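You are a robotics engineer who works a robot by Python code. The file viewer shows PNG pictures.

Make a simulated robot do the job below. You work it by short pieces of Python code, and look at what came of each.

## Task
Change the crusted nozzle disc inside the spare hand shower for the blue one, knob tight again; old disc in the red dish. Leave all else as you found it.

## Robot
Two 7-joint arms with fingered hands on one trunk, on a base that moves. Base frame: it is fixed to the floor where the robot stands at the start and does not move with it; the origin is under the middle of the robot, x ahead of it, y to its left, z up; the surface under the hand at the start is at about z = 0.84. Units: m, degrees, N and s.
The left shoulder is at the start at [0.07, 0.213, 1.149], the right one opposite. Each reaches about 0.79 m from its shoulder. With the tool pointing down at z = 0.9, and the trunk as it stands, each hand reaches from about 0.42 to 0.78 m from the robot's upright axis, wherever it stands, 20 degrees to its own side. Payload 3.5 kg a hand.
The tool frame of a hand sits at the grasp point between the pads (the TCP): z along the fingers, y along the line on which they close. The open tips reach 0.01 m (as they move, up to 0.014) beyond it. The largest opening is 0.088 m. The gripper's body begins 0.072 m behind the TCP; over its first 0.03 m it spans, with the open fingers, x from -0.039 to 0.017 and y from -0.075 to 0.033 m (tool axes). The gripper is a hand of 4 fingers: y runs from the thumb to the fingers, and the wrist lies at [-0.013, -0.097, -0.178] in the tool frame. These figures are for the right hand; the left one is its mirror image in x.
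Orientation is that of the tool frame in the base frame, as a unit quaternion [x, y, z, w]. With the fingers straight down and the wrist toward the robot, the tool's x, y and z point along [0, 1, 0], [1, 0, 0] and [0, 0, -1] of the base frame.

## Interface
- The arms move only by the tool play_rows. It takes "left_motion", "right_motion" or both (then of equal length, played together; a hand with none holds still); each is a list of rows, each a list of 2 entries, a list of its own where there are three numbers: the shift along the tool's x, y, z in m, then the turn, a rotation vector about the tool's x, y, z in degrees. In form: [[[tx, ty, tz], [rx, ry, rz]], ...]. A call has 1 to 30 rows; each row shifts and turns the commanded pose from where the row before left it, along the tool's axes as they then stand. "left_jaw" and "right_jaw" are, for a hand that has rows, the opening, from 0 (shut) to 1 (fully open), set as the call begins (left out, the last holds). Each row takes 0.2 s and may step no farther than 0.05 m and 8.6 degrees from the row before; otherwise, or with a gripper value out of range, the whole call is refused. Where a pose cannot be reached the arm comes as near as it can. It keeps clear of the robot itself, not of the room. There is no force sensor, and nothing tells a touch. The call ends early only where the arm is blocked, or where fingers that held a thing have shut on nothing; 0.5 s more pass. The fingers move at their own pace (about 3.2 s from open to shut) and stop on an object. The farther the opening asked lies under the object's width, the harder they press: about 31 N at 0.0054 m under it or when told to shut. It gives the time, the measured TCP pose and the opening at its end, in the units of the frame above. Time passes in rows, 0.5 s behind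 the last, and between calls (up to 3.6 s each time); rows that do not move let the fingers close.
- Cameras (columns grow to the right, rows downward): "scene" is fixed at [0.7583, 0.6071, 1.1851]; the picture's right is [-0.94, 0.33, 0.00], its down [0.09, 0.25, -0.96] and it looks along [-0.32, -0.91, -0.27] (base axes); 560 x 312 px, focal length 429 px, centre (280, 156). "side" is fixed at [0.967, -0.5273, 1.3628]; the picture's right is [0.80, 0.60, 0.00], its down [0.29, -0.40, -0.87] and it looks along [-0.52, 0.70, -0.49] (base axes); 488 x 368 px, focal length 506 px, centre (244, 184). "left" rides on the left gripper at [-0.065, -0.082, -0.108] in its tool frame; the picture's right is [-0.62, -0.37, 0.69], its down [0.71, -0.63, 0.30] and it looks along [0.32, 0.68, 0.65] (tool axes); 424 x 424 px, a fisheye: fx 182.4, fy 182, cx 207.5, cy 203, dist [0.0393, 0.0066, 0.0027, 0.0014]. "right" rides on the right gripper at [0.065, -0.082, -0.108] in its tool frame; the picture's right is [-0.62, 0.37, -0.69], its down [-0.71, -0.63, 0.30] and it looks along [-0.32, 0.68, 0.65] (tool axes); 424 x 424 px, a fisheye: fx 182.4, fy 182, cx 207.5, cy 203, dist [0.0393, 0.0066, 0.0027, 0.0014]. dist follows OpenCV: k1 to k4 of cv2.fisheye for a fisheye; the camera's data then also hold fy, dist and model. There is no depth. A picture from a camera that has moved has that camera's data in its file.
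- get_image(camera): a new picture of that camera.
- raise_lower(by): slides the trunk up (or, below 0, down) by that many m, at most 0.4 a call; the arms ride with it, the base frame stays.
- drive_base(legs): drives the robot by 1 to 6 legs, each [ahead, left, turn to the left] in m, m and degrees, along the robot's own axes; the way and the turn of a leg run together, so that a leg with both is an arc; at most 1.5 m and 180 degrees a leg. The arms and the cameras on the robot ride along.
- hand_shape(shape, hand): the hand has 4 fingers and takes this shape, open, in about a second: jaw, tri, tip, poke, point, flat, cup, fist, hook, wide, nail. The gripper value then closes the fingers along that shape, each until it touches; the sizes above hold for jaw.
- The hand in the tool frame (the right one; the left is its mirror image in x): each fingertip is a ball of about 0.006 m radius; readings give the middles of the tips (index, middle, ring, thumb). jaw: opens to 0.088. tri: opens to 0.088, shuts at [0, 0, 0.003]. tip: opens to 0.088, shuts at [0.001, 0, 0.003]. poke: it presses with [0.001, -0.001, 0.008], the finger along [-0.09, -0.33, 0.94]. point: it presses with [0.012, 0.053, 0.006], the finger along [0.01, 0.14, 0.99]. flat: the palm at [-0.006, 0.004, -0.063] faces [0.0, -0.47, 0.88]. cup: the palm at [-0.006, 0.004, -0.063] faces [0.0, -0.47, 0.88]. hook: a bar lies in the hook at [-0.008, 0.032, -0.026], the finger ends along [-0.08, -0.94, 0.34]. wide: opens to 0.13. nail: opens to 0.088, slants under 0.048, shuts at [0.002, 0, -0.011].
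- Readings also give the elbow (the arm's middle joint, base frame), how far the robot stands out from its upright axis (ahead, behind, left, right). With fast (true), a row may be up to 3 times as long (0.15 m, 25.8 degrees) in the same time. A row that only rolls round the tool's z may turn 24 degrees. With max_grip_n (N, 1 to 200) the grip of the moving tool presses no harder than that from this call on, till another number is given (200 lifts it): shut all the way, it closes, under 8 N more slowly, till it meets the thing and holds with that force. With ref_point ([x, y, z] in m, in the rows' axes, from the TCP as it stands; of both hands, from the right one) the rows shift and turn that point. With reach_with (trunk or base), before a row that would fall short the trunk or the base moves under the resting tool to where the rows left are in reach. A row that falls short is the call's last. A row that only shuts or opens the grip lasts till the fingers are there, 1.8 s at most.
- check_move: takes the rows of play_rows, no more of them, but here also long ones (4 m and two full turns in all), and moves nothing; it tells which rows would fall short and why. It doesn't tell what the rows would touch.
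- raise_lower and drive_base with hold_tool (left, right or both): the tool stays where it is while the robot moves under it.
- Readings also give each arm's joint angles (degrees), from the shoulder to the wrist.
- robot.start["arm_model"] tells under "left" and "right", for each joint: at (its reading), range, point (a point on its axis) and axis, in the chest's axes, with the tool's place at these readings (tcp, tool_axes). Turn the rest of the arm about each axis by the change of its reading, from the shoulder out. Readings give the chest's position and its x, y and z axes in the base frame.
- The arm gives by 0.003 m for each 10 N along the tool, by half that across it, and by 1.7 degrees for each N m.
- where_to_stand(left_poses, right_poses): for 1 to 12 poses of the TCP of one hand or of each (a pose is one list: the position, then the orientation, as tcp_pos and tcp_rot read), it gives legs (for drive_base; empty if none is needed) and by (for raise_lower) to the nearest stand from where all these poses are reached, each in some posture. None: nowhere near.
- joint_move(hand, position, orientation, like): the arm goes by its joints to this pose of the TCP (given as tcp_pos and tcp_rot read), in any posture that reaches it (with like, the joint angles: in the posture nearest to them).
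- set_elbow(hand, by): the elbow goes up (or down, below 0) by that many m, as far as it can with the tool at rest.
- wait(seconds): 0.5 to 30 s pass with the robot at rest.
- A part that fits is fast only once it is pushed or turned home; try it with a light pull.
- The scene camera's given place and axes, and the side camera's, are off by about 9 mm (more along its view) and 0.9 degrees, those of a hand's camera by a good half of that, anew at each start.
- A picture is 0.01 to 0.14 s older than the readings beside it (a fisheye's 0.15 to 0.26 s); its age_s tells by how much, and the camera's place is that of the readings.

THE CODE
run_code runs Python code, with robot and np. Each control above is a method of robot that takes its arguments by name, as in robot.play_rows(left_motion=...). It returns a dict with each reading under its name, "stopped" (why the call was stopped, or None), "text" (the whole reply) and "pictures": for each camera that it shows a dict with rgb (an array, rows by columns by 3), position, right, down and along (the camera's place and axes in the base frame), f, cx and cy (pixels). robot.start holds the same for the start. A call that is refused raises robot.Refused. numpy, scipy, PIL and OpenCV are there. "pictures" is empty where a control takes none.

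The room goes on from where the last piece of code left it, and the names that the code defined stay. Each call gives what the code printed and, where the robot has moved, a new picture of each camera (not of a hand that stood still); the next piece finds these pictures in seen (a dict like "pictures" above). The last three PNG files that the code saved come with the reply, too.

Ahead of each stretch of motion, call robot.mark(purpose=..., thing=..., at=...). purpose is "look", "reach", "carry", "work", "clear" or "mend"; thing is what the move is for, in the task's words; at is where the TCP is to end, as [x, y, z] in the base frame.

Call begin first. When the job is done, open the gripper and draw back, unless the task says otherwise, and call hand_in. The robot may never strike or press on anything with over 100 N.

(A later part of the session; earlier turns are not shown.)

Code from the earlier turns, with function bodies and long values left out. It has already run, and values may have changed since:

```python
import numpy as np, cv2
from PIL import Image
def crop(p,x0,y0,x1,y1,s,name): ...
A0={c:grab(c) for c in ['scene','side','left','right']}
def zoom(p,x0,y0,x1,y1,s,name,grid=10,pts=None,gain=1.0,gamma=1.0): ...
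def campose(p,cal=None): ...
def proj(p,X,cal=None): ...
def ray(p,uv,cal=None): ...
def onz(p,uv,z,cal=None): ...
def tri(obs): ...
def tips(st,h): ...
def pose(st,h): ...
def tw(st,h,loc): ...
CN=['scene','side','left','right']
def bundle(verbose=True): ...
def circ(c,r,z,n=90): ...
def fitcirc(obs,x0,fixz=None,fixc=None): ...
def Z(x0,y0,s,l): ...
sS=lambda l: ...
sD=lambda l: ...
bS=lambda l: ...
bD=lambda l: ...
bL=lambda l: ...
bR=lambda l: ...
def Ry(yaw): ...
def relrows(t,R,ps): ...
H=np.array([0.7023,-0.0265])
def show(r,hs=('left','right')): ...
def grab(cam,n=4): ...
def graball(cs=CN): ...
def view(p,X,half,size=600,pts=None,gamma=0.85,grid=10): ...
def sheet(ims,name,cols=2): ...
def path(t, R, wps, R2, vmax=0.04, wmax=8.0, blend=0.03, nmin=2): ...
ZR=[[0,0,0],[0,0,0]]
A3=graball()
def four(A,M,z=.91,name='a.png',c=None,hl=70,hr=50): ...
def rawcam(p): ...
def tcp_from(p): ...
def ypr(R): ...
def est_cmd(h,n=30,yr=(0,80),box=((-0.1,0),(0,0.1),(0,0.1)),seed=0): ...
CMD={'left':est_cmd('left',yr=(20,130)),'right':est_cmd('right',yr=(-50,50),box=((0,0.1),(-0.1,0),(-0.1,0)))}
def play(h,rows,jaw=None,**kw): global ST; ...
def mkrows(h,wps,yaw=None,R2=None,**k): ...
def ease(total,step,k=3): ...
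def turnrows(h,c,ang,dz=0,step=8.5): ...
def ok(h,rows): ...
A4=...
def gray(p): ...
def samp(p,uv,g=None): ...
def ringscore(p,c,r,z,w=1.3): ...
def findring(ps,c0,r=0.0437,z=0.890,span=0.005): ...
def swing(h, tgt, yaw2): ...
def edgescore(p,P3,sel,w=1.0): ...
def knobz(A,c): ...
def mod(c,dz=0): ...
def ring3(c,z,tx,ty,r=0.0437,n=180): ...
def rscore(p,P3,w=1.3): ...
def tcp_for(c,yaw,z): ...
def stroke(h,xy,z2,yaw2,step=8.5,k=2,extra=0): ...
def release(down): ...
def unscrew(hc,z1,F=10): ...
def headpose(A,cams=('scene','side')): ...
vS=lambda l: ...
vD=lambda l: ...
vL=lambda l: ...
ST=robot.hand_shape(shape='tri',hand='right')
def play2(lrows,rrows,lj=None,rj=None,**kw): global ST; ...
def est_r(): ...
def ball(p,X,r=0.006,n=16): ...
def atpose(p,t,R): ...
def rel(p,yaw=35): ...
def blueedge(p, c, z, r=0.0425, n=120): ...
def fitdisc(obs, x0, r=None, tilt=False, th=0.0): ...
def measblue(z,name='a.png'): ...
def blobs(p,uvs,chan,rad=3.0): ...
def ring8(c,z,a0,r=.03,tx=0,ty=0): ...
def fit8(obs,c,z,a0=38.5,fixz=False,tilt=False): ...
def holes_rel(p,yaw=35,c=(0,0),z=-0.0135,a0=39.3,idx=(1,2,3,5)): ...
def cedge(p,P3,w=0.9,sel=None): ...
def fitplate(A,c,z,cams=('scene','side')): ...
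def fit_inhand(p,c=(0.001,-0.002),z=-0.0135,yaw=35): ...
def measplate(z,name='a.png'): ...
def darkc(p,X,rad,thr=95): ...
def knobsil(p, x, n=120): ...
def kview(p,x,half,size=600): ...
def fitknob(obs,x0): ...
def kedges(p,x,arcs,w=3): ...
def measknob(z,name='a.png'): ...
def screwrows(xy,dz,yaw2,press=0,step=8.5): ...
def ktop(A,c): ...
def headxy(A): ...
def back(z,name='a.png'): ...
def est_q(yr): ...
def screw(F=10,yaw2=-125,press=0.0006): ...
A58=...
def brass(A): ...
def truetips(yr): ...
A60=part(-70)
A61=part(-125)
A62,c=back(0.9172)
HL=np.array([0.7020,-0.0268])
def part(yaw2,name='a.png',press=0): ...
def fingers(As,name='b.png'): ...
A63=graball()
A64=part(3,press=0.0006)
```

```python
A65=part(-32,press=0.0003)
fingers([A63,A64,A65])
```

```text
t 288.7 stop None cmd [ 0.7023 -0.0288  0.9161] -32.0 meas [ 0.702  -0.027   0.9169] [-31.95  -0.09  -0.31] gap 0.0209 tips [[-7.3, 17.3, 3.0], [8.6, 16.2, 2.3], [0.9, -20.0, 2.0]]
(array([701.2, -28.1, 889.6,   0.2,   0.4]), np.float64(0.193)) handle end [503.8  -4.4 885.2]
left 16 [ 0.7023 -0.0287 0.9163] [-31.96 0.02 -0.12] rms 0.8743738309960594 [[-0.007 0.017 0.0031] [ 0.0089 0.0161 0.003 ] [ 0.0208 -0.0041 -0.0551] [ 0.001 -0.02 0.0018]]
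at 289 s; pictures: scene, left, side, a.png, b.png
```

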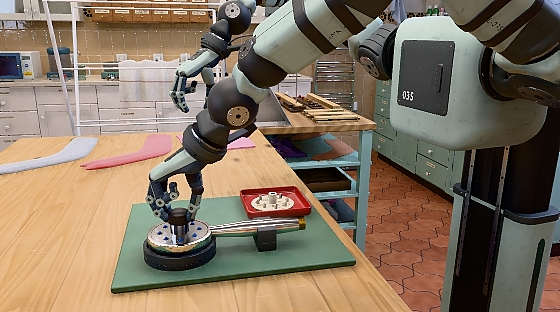

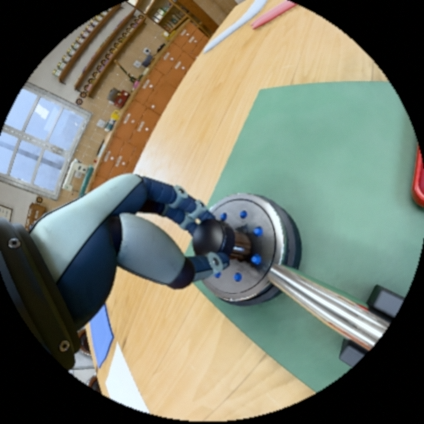

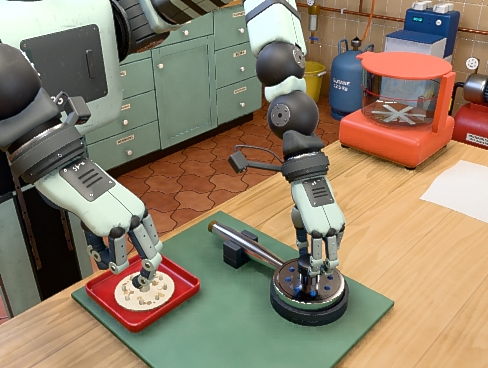

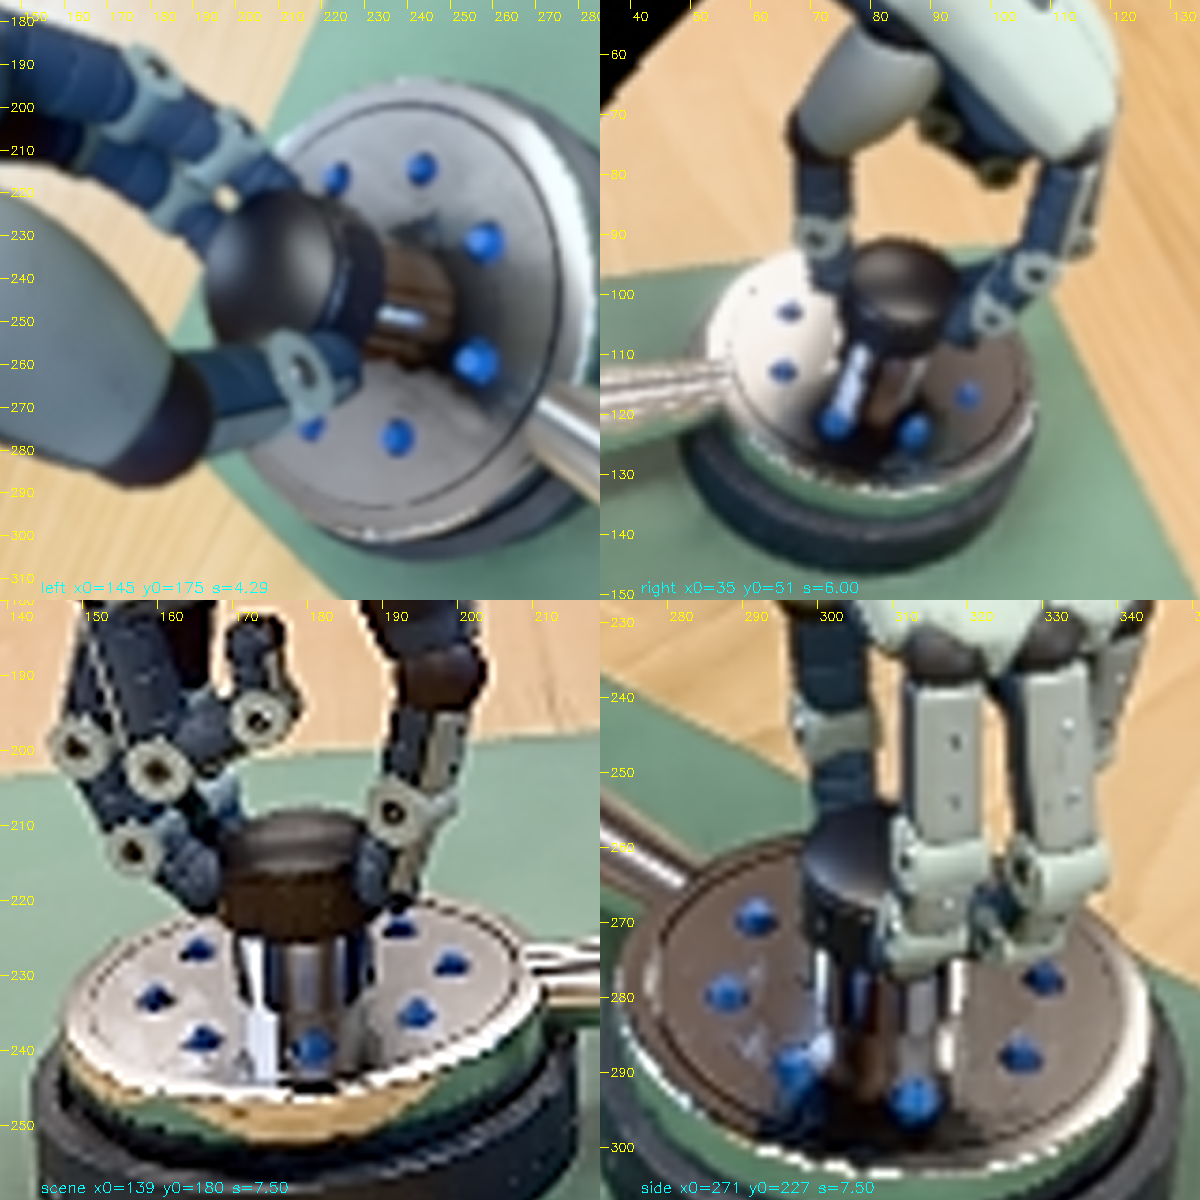

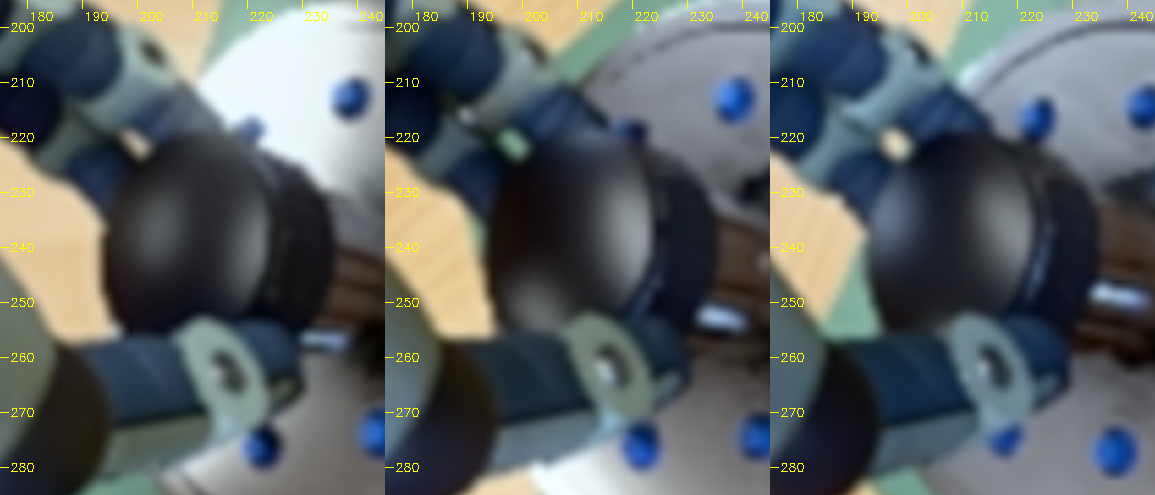

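```python
sheet([view(A['left'],[.568,-.011,.888],50,400,gamma=0.7) for A in (A3,A4,A60,A61,A63,A65)],'a.png',3)
Ak=grab('left',30)
o=[zoom(A,205,215,245,265,14,None,gain=2.6) for A in (A63['left'],A64['left'],Ak)]
sheet(o,'b.png',3)
```

```text
at 289 s; pictures: a.png, b.png
```

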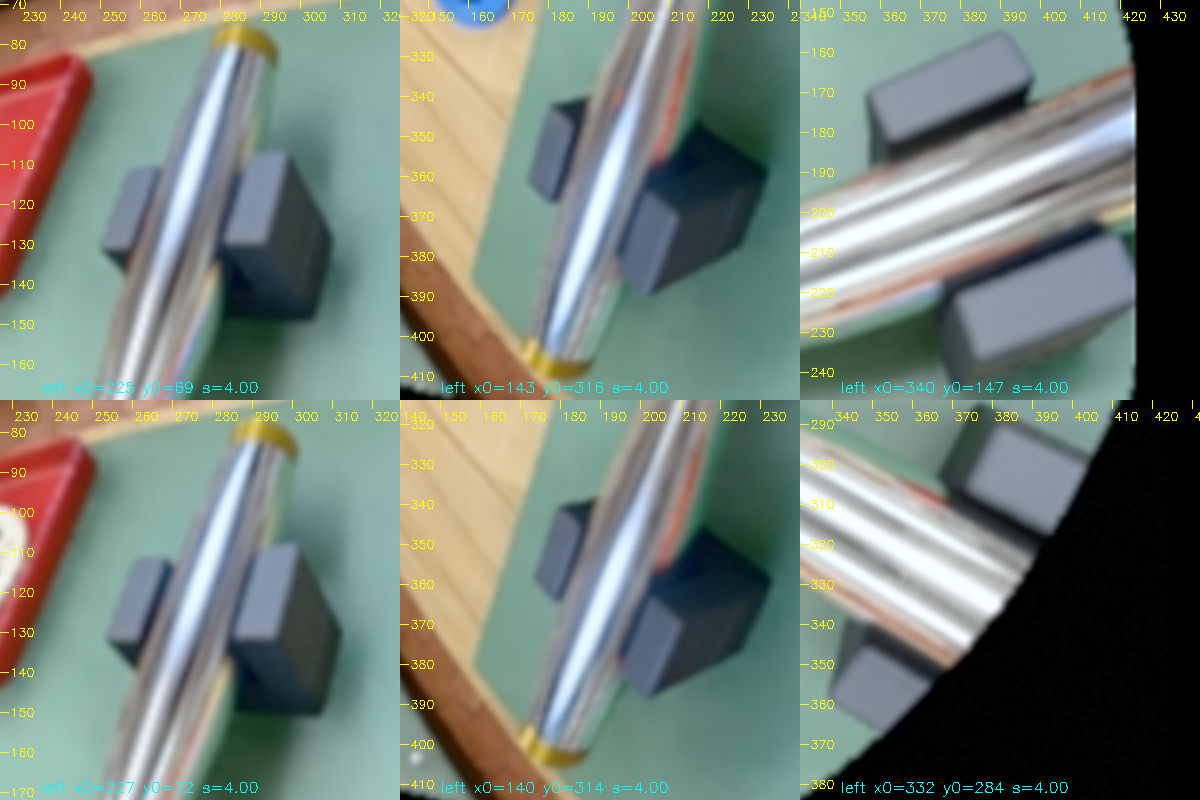

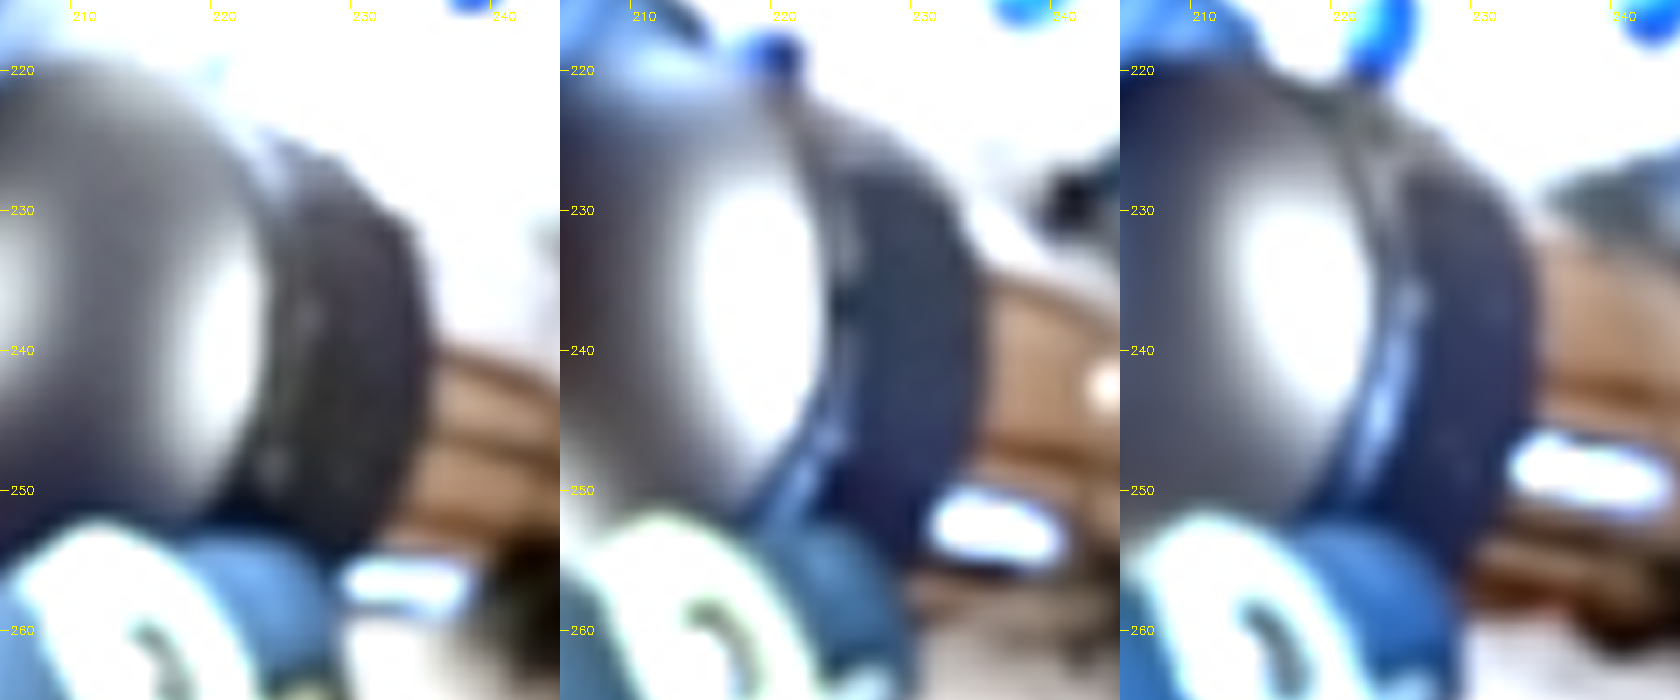

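```python
A66=part(-67)
fingers([A64,A65,A66])
```

```text
t 290.5 stop None cmd [ 0.7011 -0.0286  0.9162] -67.0 meas [ 0.7011 -0.0277  0.9177] [-66.93   0.22   0.05] gap 0.0216 tips [[-5.5, 17.5, 2.4], [8.6, 16.2, 2.3], [-1.5, -17.9, 1.9]]
(array([699.8, -27.1, 889.8,   0.3,   0.6]), np.float64(0.216)) handle end [502.5  -3.5 885.8]
left 16 [ 0.701 -0.0284 0.916 ] [-66.97 0.04 -0.01] rms 0.9098873959808551 [[-0.0061 0.0179 0.0028] [ 0.009 0.016 0.0027] [ 0.0209 -0.0041 -0.0553] [-0.0011 -0.0189 0.0017]]
at 290 s; pictures: scene, left, side, a.png, b.png
```

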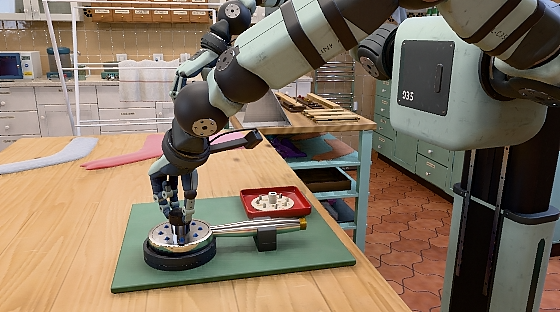

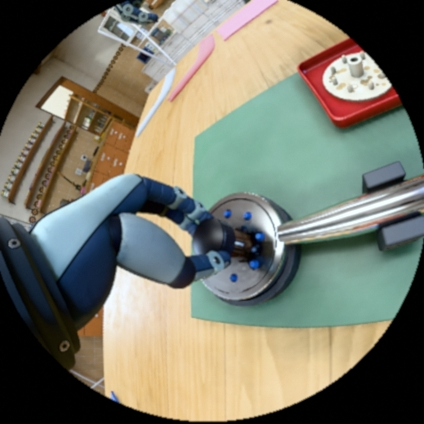

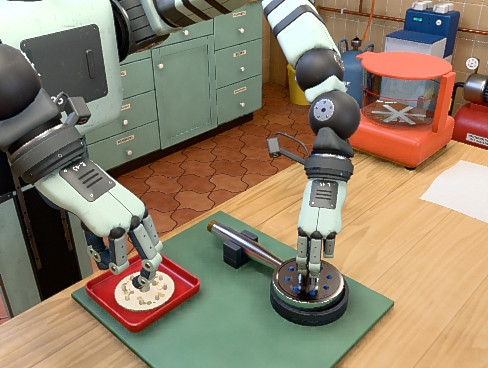

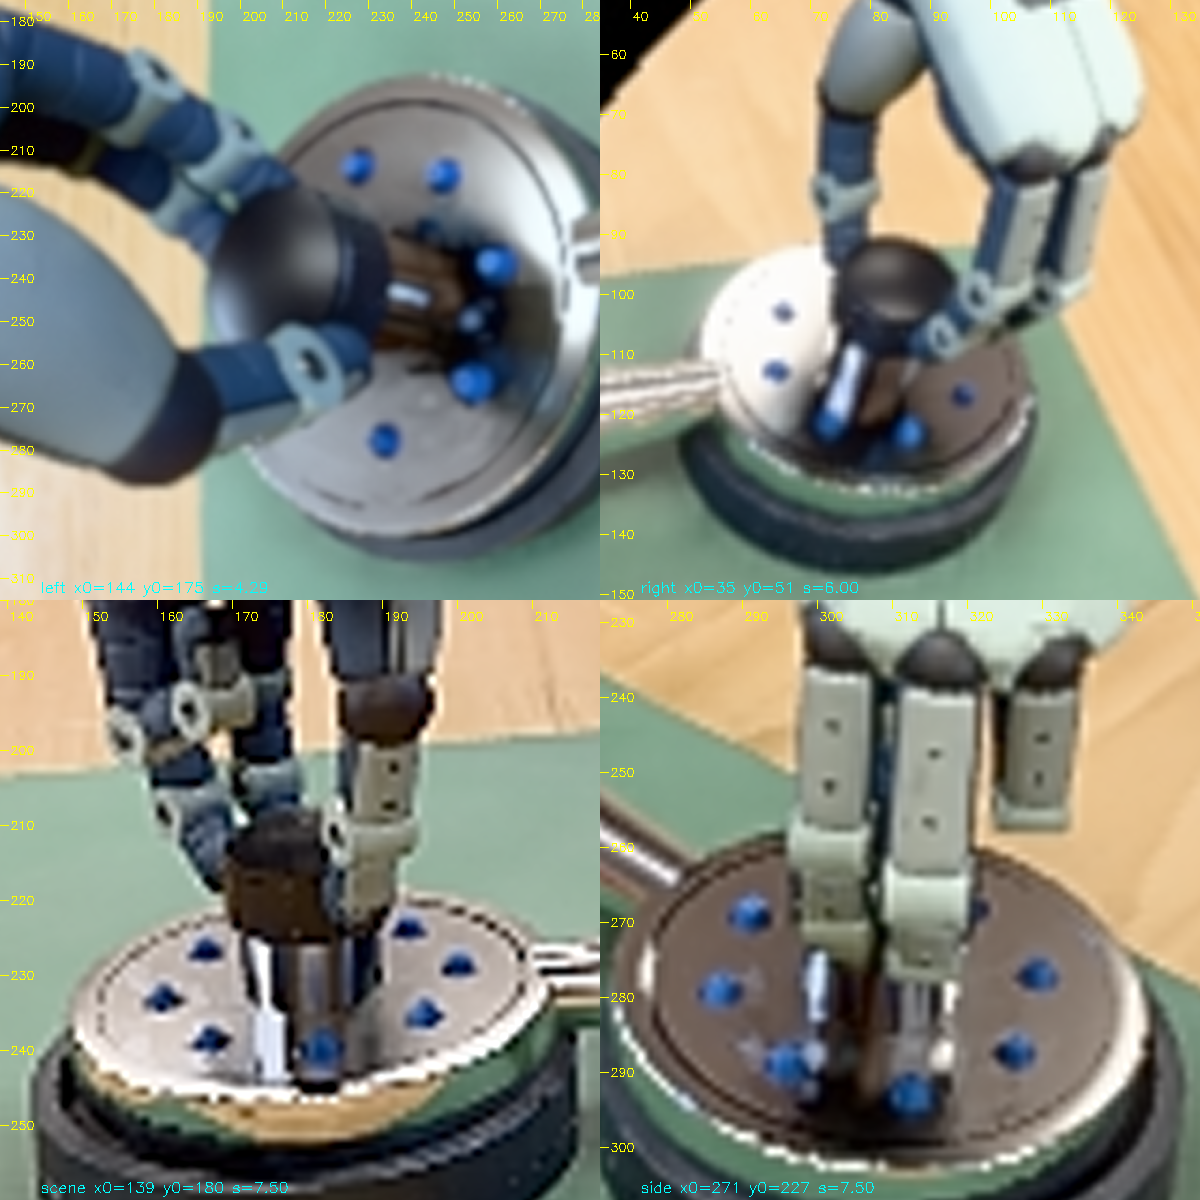

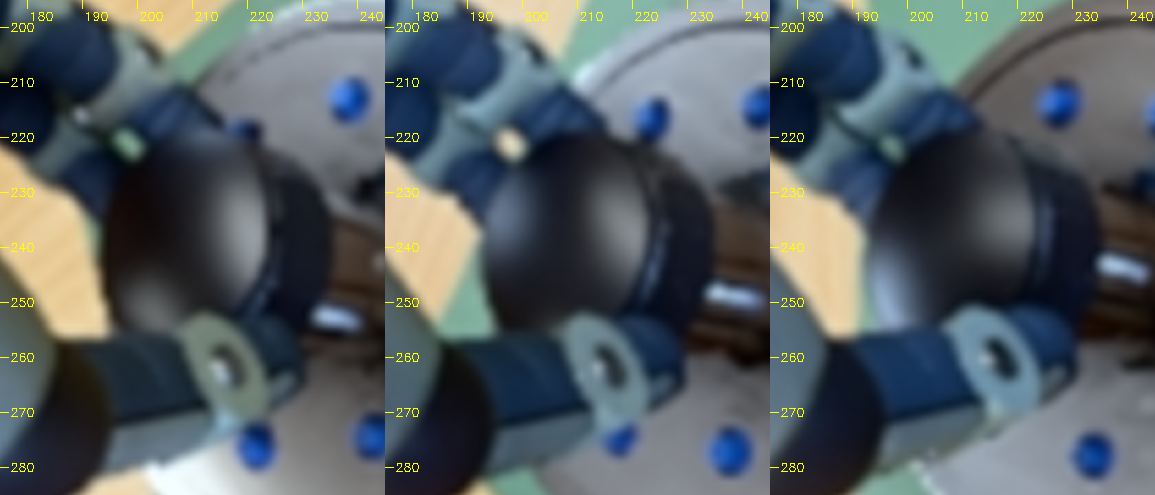

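```python
A67=part(-92)
fingers([A65,A66,A67])
```

```text
t 292.0 stop None cmd [ 0.7005 -0.028   0.9159] -92.0 meas [ 0.7016 -0.0282  0.9162] [-91.26  -0.34   0.  ] gap 0.0216 tips [[-4.9, 18.1, 2.9], [9.8, 16.2, 3.7], [-1.3, -20.3, 2.8]]
(array([699.9, -27. , 889.8,   0.2,   0.7]), np.float64(0.197)) handle end [502.1  -3.7 885.1]
left 16 [ 0.7003 -0.0284 0.9163] [-92.2 0.02 0.07] rms 0.8141108140031438 [[-0.005 0.018 0.0029] [ 0.0101 0.016 0.003 ] [ 0.021 -0.0042 -0.055 ] [-0.001 -0.0201 0.0019]]
at 292 s; pictures: scene, left, side, a.png, b.png
```

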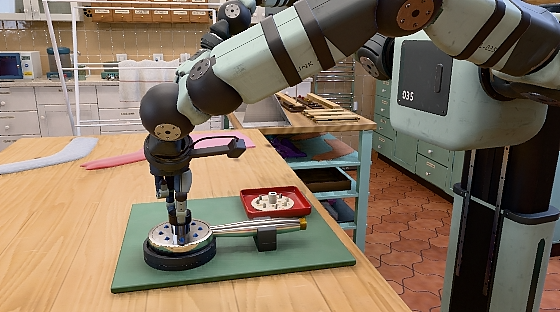

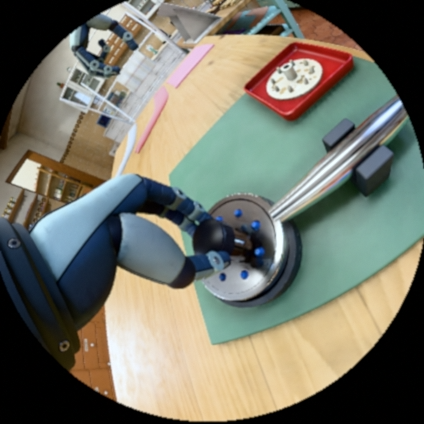

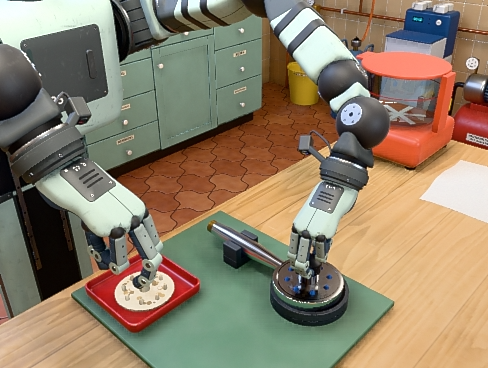

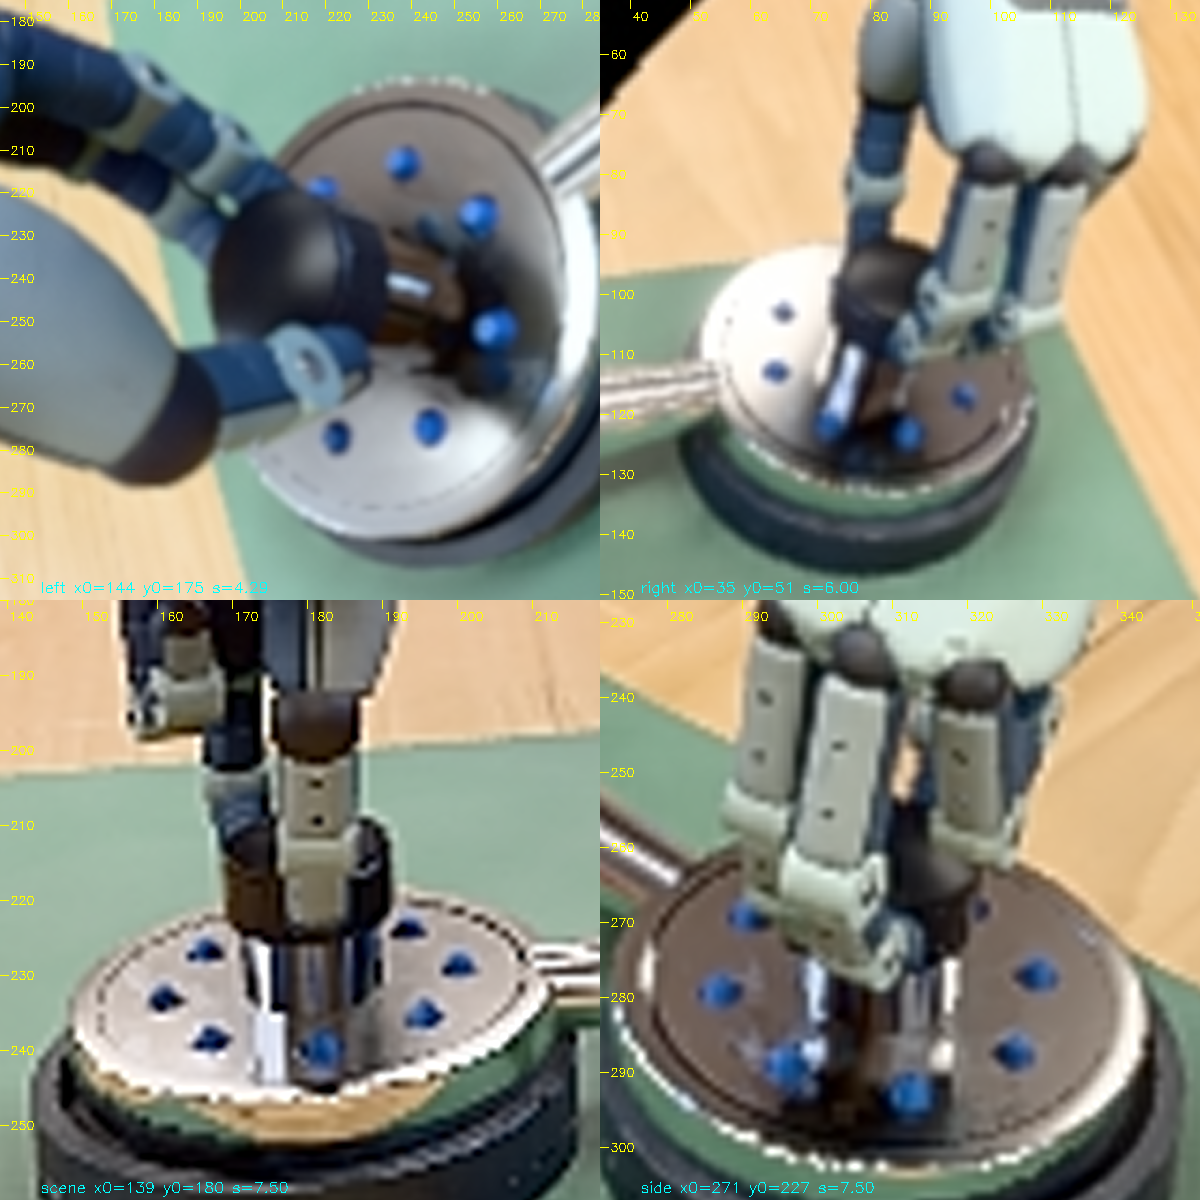

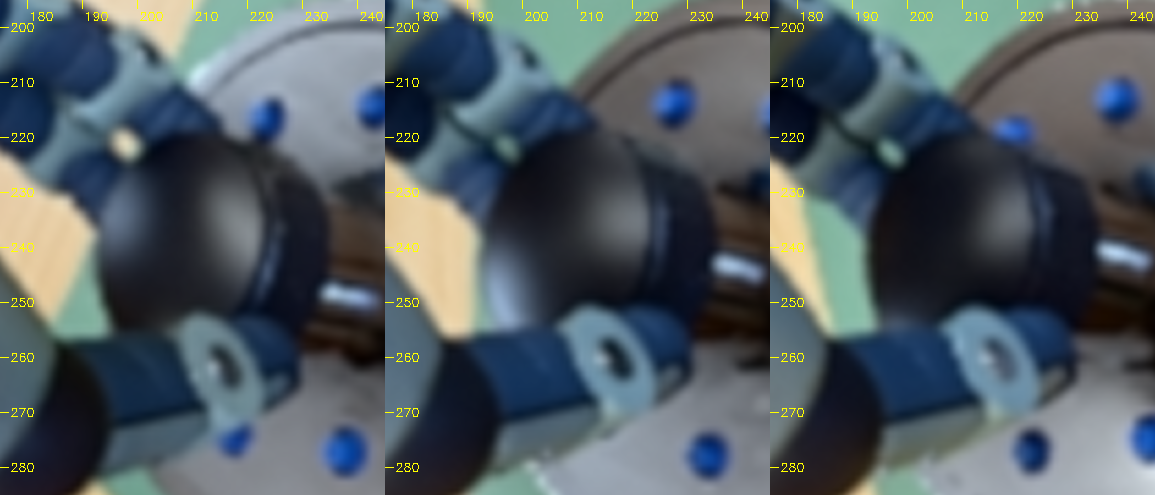

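```python
o=[zoom(A['scene'],165,205,193,229,14,None,gain=2.2) for A in (A64,A65,A66,A67)]+[zoom(A['right'],70,88,98,112,14,None,gain=2.2) for A in (A64,A65,A66,A67)]
sheet(o,'a.png',4)
for A,y in ((A63,48),(A64,3),(A65,-32),(A66,-67),(A67,-92),(A60,-70),(A61,-125)): print(y,ypr(tcp_from(A['left'])[1]))
```

```text
48 [47.96  0.11  0.26]
3 [ 3.08 -0.18  0.35]
-32 [-31.79   0.12  -0.25]
-67 [-66.87   0.27   0.17]
-92 [-91.3   -0.01   0.14]
-70 [-69.78   0.24  -0.02]
-125 [-124.7     0.01   -0.02]
at 292 s; pictures: a.png
```

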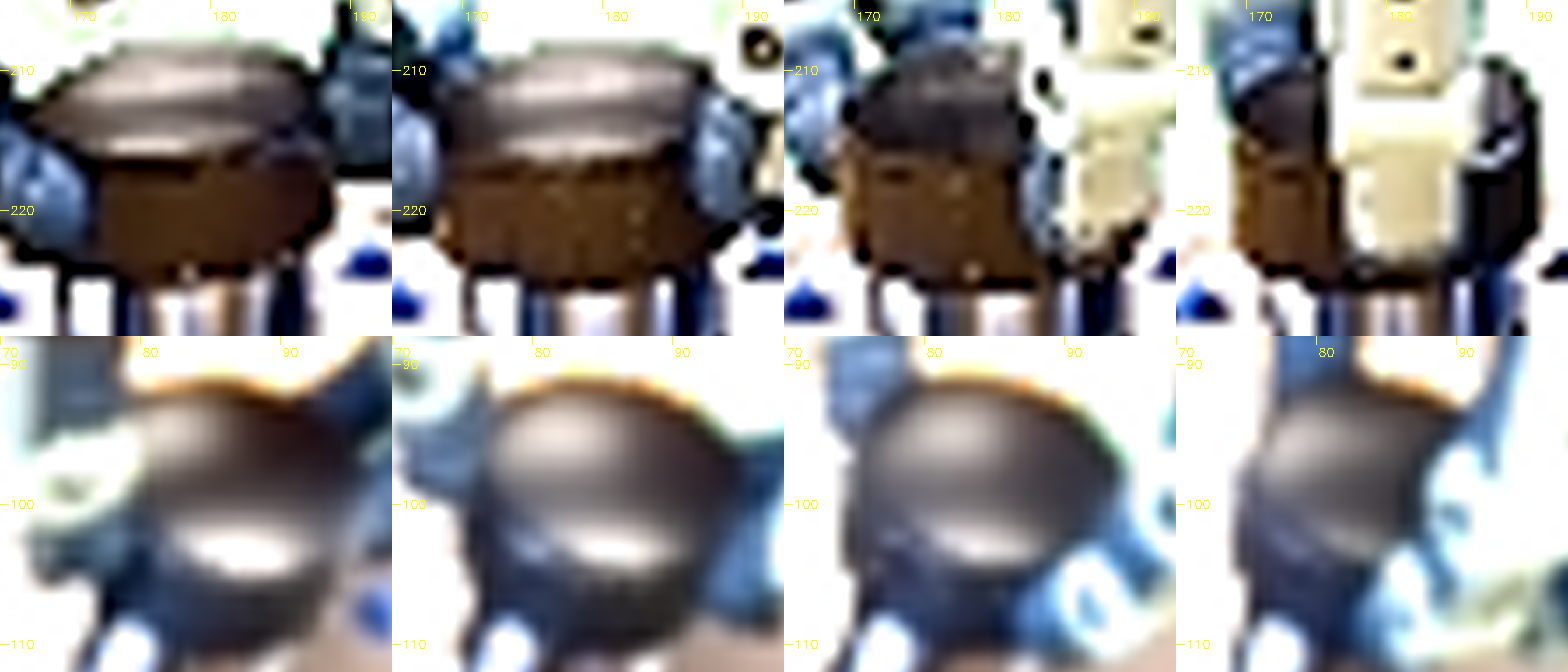

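```python
rows=[ZR]+screwrows(HL,0,-110,step=5.0)
if ok('left',rows):
    play('left',rows,jaw=0.0,max_grip_n=31)
    A68=graball(); print(headpose(A68),'handle end',brass(A68),ypr(tcp_from(A68['left'])[1])); four(A68,None)
    CMD['left']=truetips((10,120))
    o=[zoom(A['scene'],165,205,193,229,14,None,gain=2.2) for A in (A66,A67,A68)]+[zoom(A['side'],294,254,322,278,14,None,gain=2.2) for A in (A66,A67,A68)]
    sheet(o,'b.png',3)
```

```text
t 293.6 stop None cmd [ 0.7001 -0.0275  0.9163] -110.0 meas [ 0.7034 -0.0293  0.9172] [-108.76   -0.21    0.15] gap 0.0183 tips [[-8.3, 16.8, 2.8], [4.8, 16.1, 2.7], [2.5, -18.9, 1.7]]
(array([699. , -25.6, 890.1,   0.5,   0.3]), np.float64(0.218)) handle end [501.2  -3.9 883.3] [-108.87   -0.09    0.34]
left 16 [ 0.7003 -0.0274 0.9164] [-109.82 -0.04 -0.07] rms 0.8935211731636838 [[-0.008 0.0169 0.0031] [ 0.005 0.0158 0.003 ] [ 0.0211 -0.0041 -0.0549] [ 0.003 -0.0192 0.0021]]
at 294 s; pictures: scene, left, side, a.png, b.png
```

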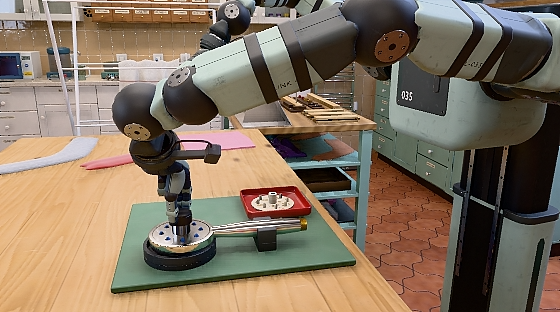

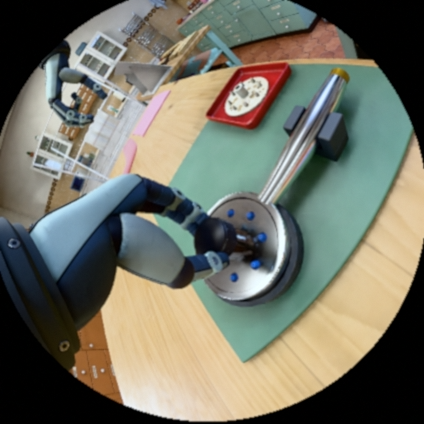

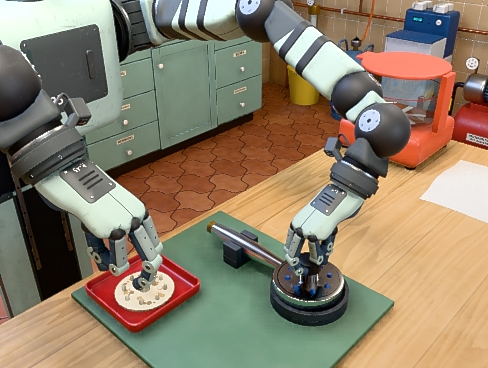

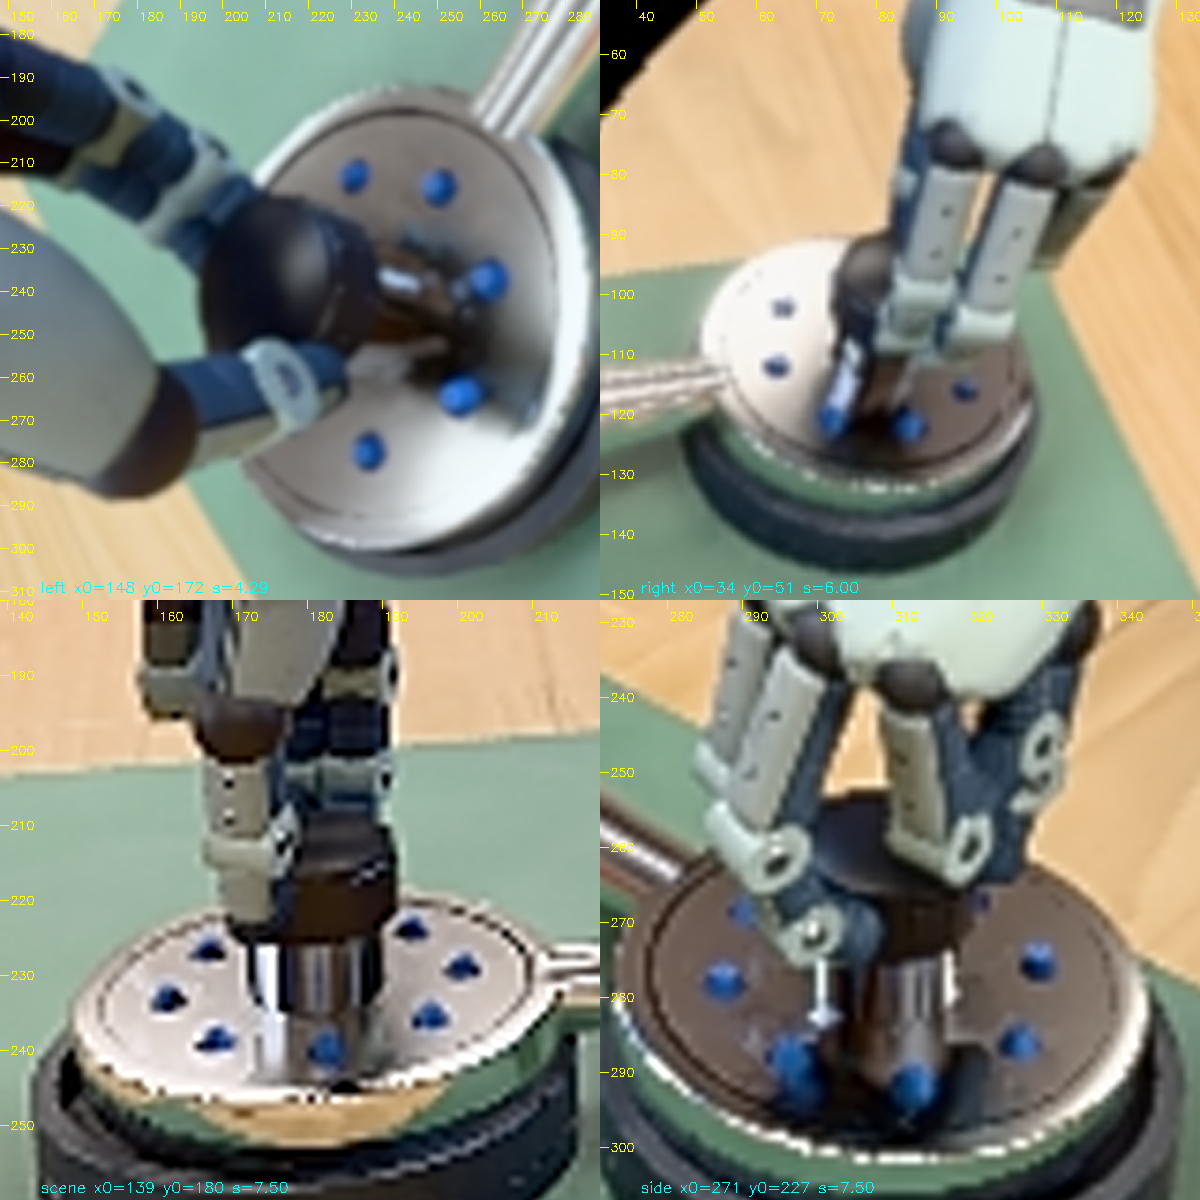

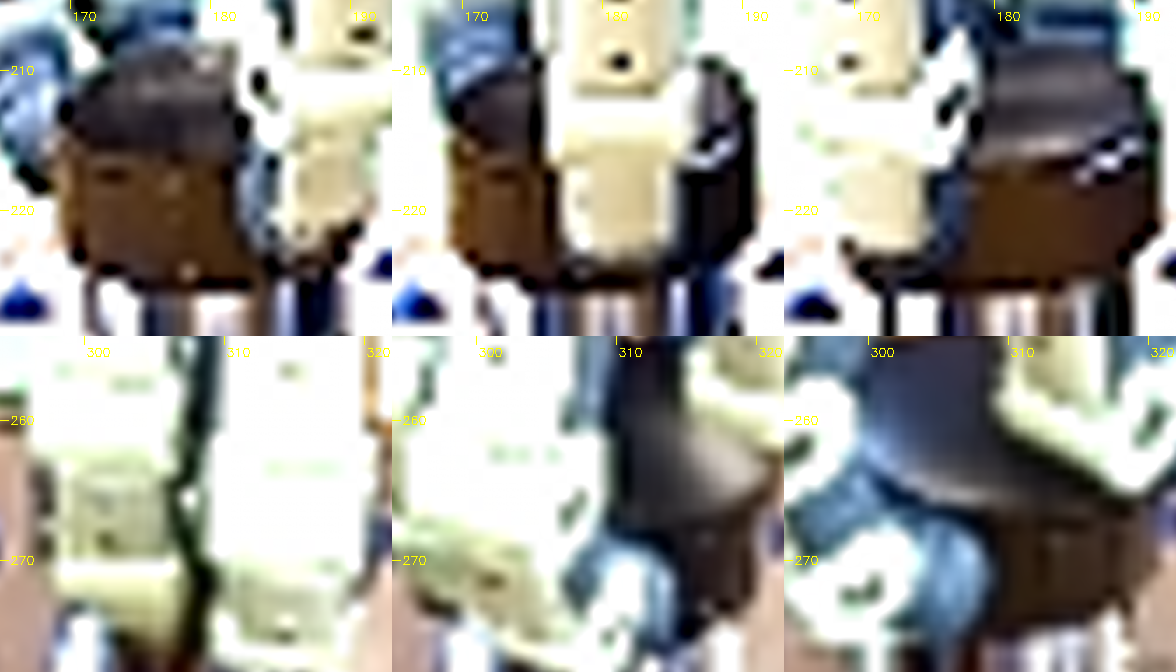

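```python
robot.mark(purpose='clear',thing='knob of the hand shower',at=[0.60,0.17,1.05])
q0=ST['left_joint angles']
play('left',[ZR],jaw=0.58)
print(q0,ST['left_joint angles'])
A69=graball(); print(headpose(A69),'handle end',brass(A69),tcp_from(A69['left'])[0],ypr(tcp_from(A69['left'])[1]),tcp_from(A68['left'])[0]); four(A69,None)
```

```text
t 295.5 stop None cmd [ 0.7003 -0.0274  0.9164] -109.82 meas [ 0.7008 -0.0259  0.916 ] [-109.7     0.09   -0.13] gap 0.0527 tips [[-7.5, 31.3, 3.3], [7.0, 31.2, 2.9], [0.2, -32.7, 3.3]]
[104.4, 3.3, 30.8, 47.9, -14.6, -65.9, -88.6] [104.1, 3.1, 30.5, 47.4, -14.7, -66.9, -89.1]
(array([699.5, -24.6, 889.9,   0.3,   1. ]), np.float64(0.241)) handle end [501.6  -5.4 884.8] [ 0.7013 -0.0261  0.9156] [-109.73    0.24    0.06] [ 0.7037 -0.0286  0.9171]
at 295 s; pictures: scene, left, side, a.png
```

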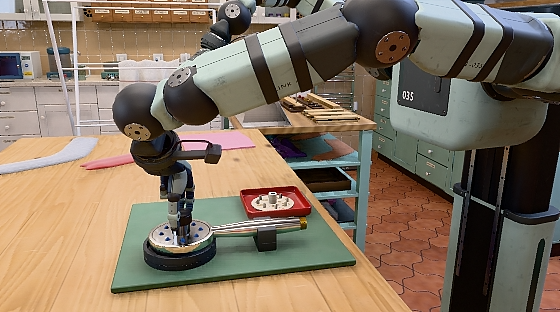

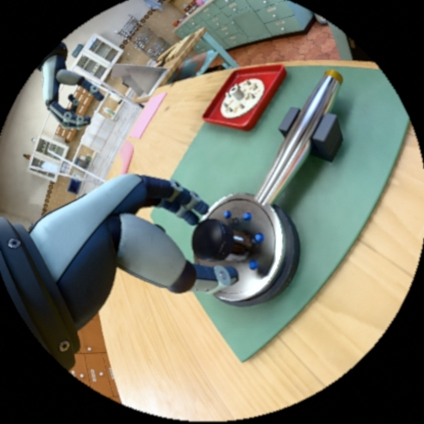

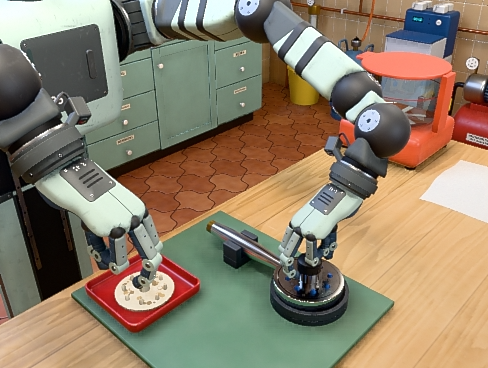

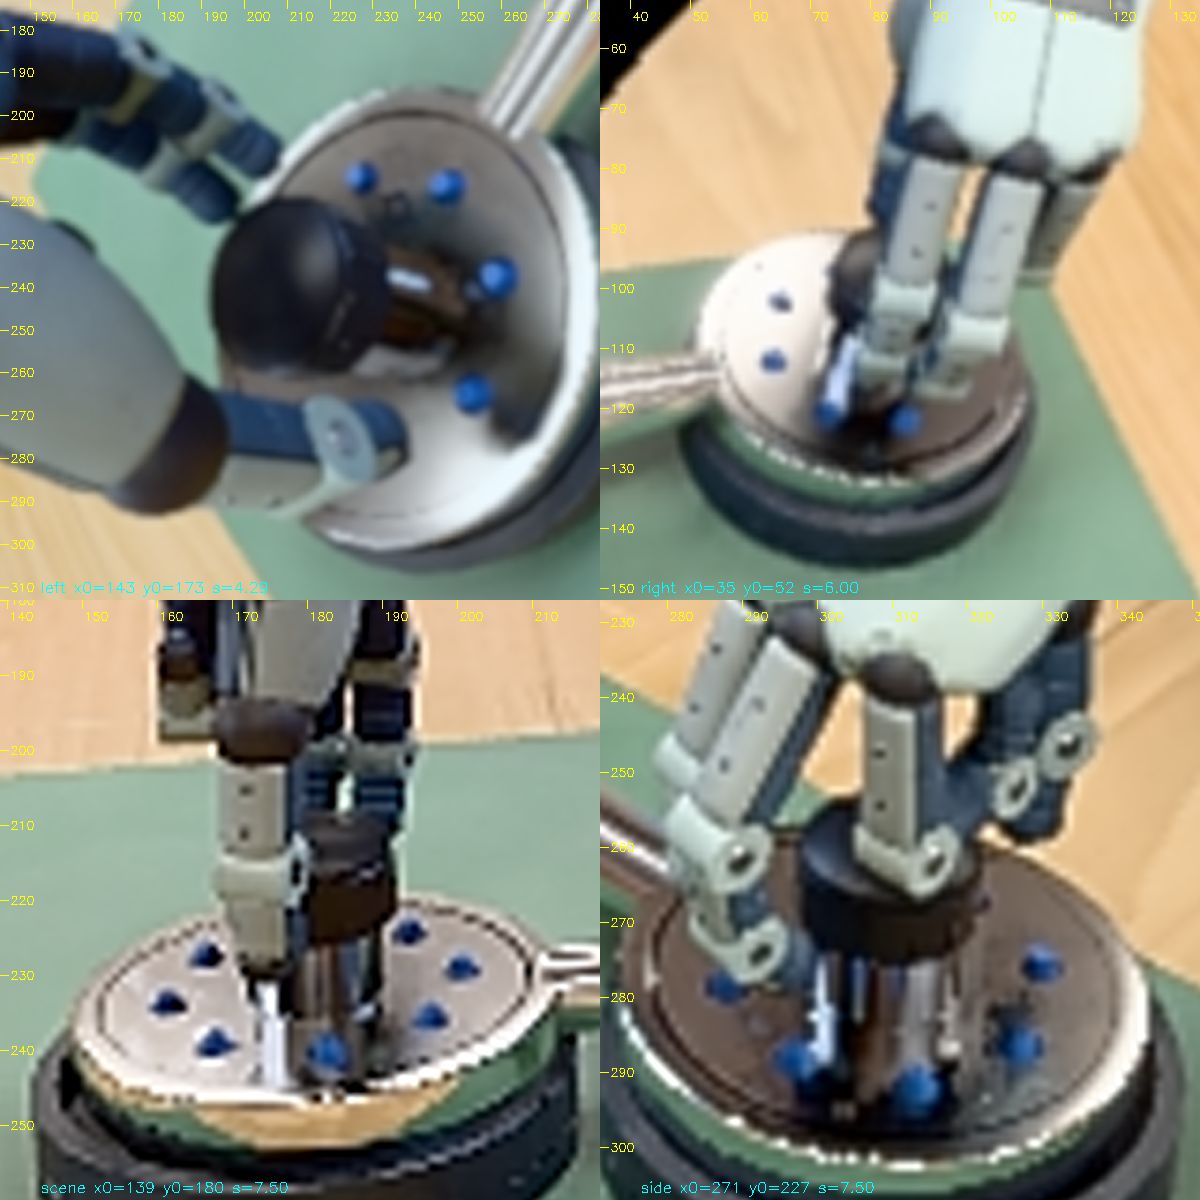

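```python
t,R=CMD['left']
up=[[[0,0,-d],[0,0,0]] for d in (0.008,0.016)]
t2=t+[0,0,0.024]
lrows=up+relrows(t2,R,path(t2,R,[(t[0],t[1],1.0),(0.60,0.17,1.05)],Ry(-15),blend=0.05))
robot.mark(purpose='clear',thing='knob of the hand shower',at=[0.60,0.17,1.05])
if play2(lrows,[ZR],lj=1.0,rj=1.0):
    A70={c:grab(c,8) for c in CN}; c=headxy(A70); print(headpose(A70),c,'rise',ktop(A70,c),'ref',ktop(A0,headxy(A0)),'handle',brass(A70))
    for A,cc in ((A0,(.7024,-.0264)),(A70,c)):
        x0=[*cc,.907,0,0]; fitknob([(A[k],kedges(A[k],x0,[(0,359)])) for k in ('scene','side')],x0)
    sheet([view(A[k],[*H,.895],40) for k in ('scene','side') for A in (A0,A70)],'a.png')
    Image.fromarray(np.vstack([zoom(A['side'],60,195,405,368,3.5,None) for A in (A0,A70)])).save('b.png')
```

```text
left cmd [0.6  0.17 1.05] [-15.   0.   0.]
right cmd [ 0.63 -0.28  1.04] [10.  0.  0.]
t 299.7 stopped None base [0.1226, -0.0495, -0.3] chest [0.1253, -0.0497, 1.1478]
left [0.5993 0.1693 1.0504] ypr [-15.27   0.     0.  ] gap 0.0822 q [163.6, 35.3, 18.9, 123.6, 27.6, -6.5, -31.1]
   tips [[-0.0076, 0.0492, 0.0019], [0.0068, 0.05, 0.0038], [0.021, -0.0062, -0.0472], [-0.0005, -0.0496, 0.0014]]
right [ 0.6291 -0.281   1.04  ] ypr [10.14  0.07  0.09] gap 0.0868 q [141.6, 50.7, 50.5, 115.8, 55.6, 0.1, -37.0]
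   tips [[0.0067, 0.0489, 0.0021], [-0.0067, 0.0499, 0.0037], [-0.0217, -0.0064, -0.0472], [-0.0002, -0.0498, 0.0008]]
(array([699.5, -25. , 889.7,   0.3,   0.7]), np.float64(0.28)) [ 0.6995 -0.0253] rise [ 0.  -0.4 -0.4] ref [ 0.1 -0.1 -0.1] handle [501.6  -5.6 884.8]
[702.2  -26.48 907.15] tilt deg [-2.4 -2. ] rms 0.46
[699.17 -25.64 906.95] tilt deg [-2.7 -2.5] rms 0.51
at 300 s; pictures: scene, right, left, side, a.png, b.png
```

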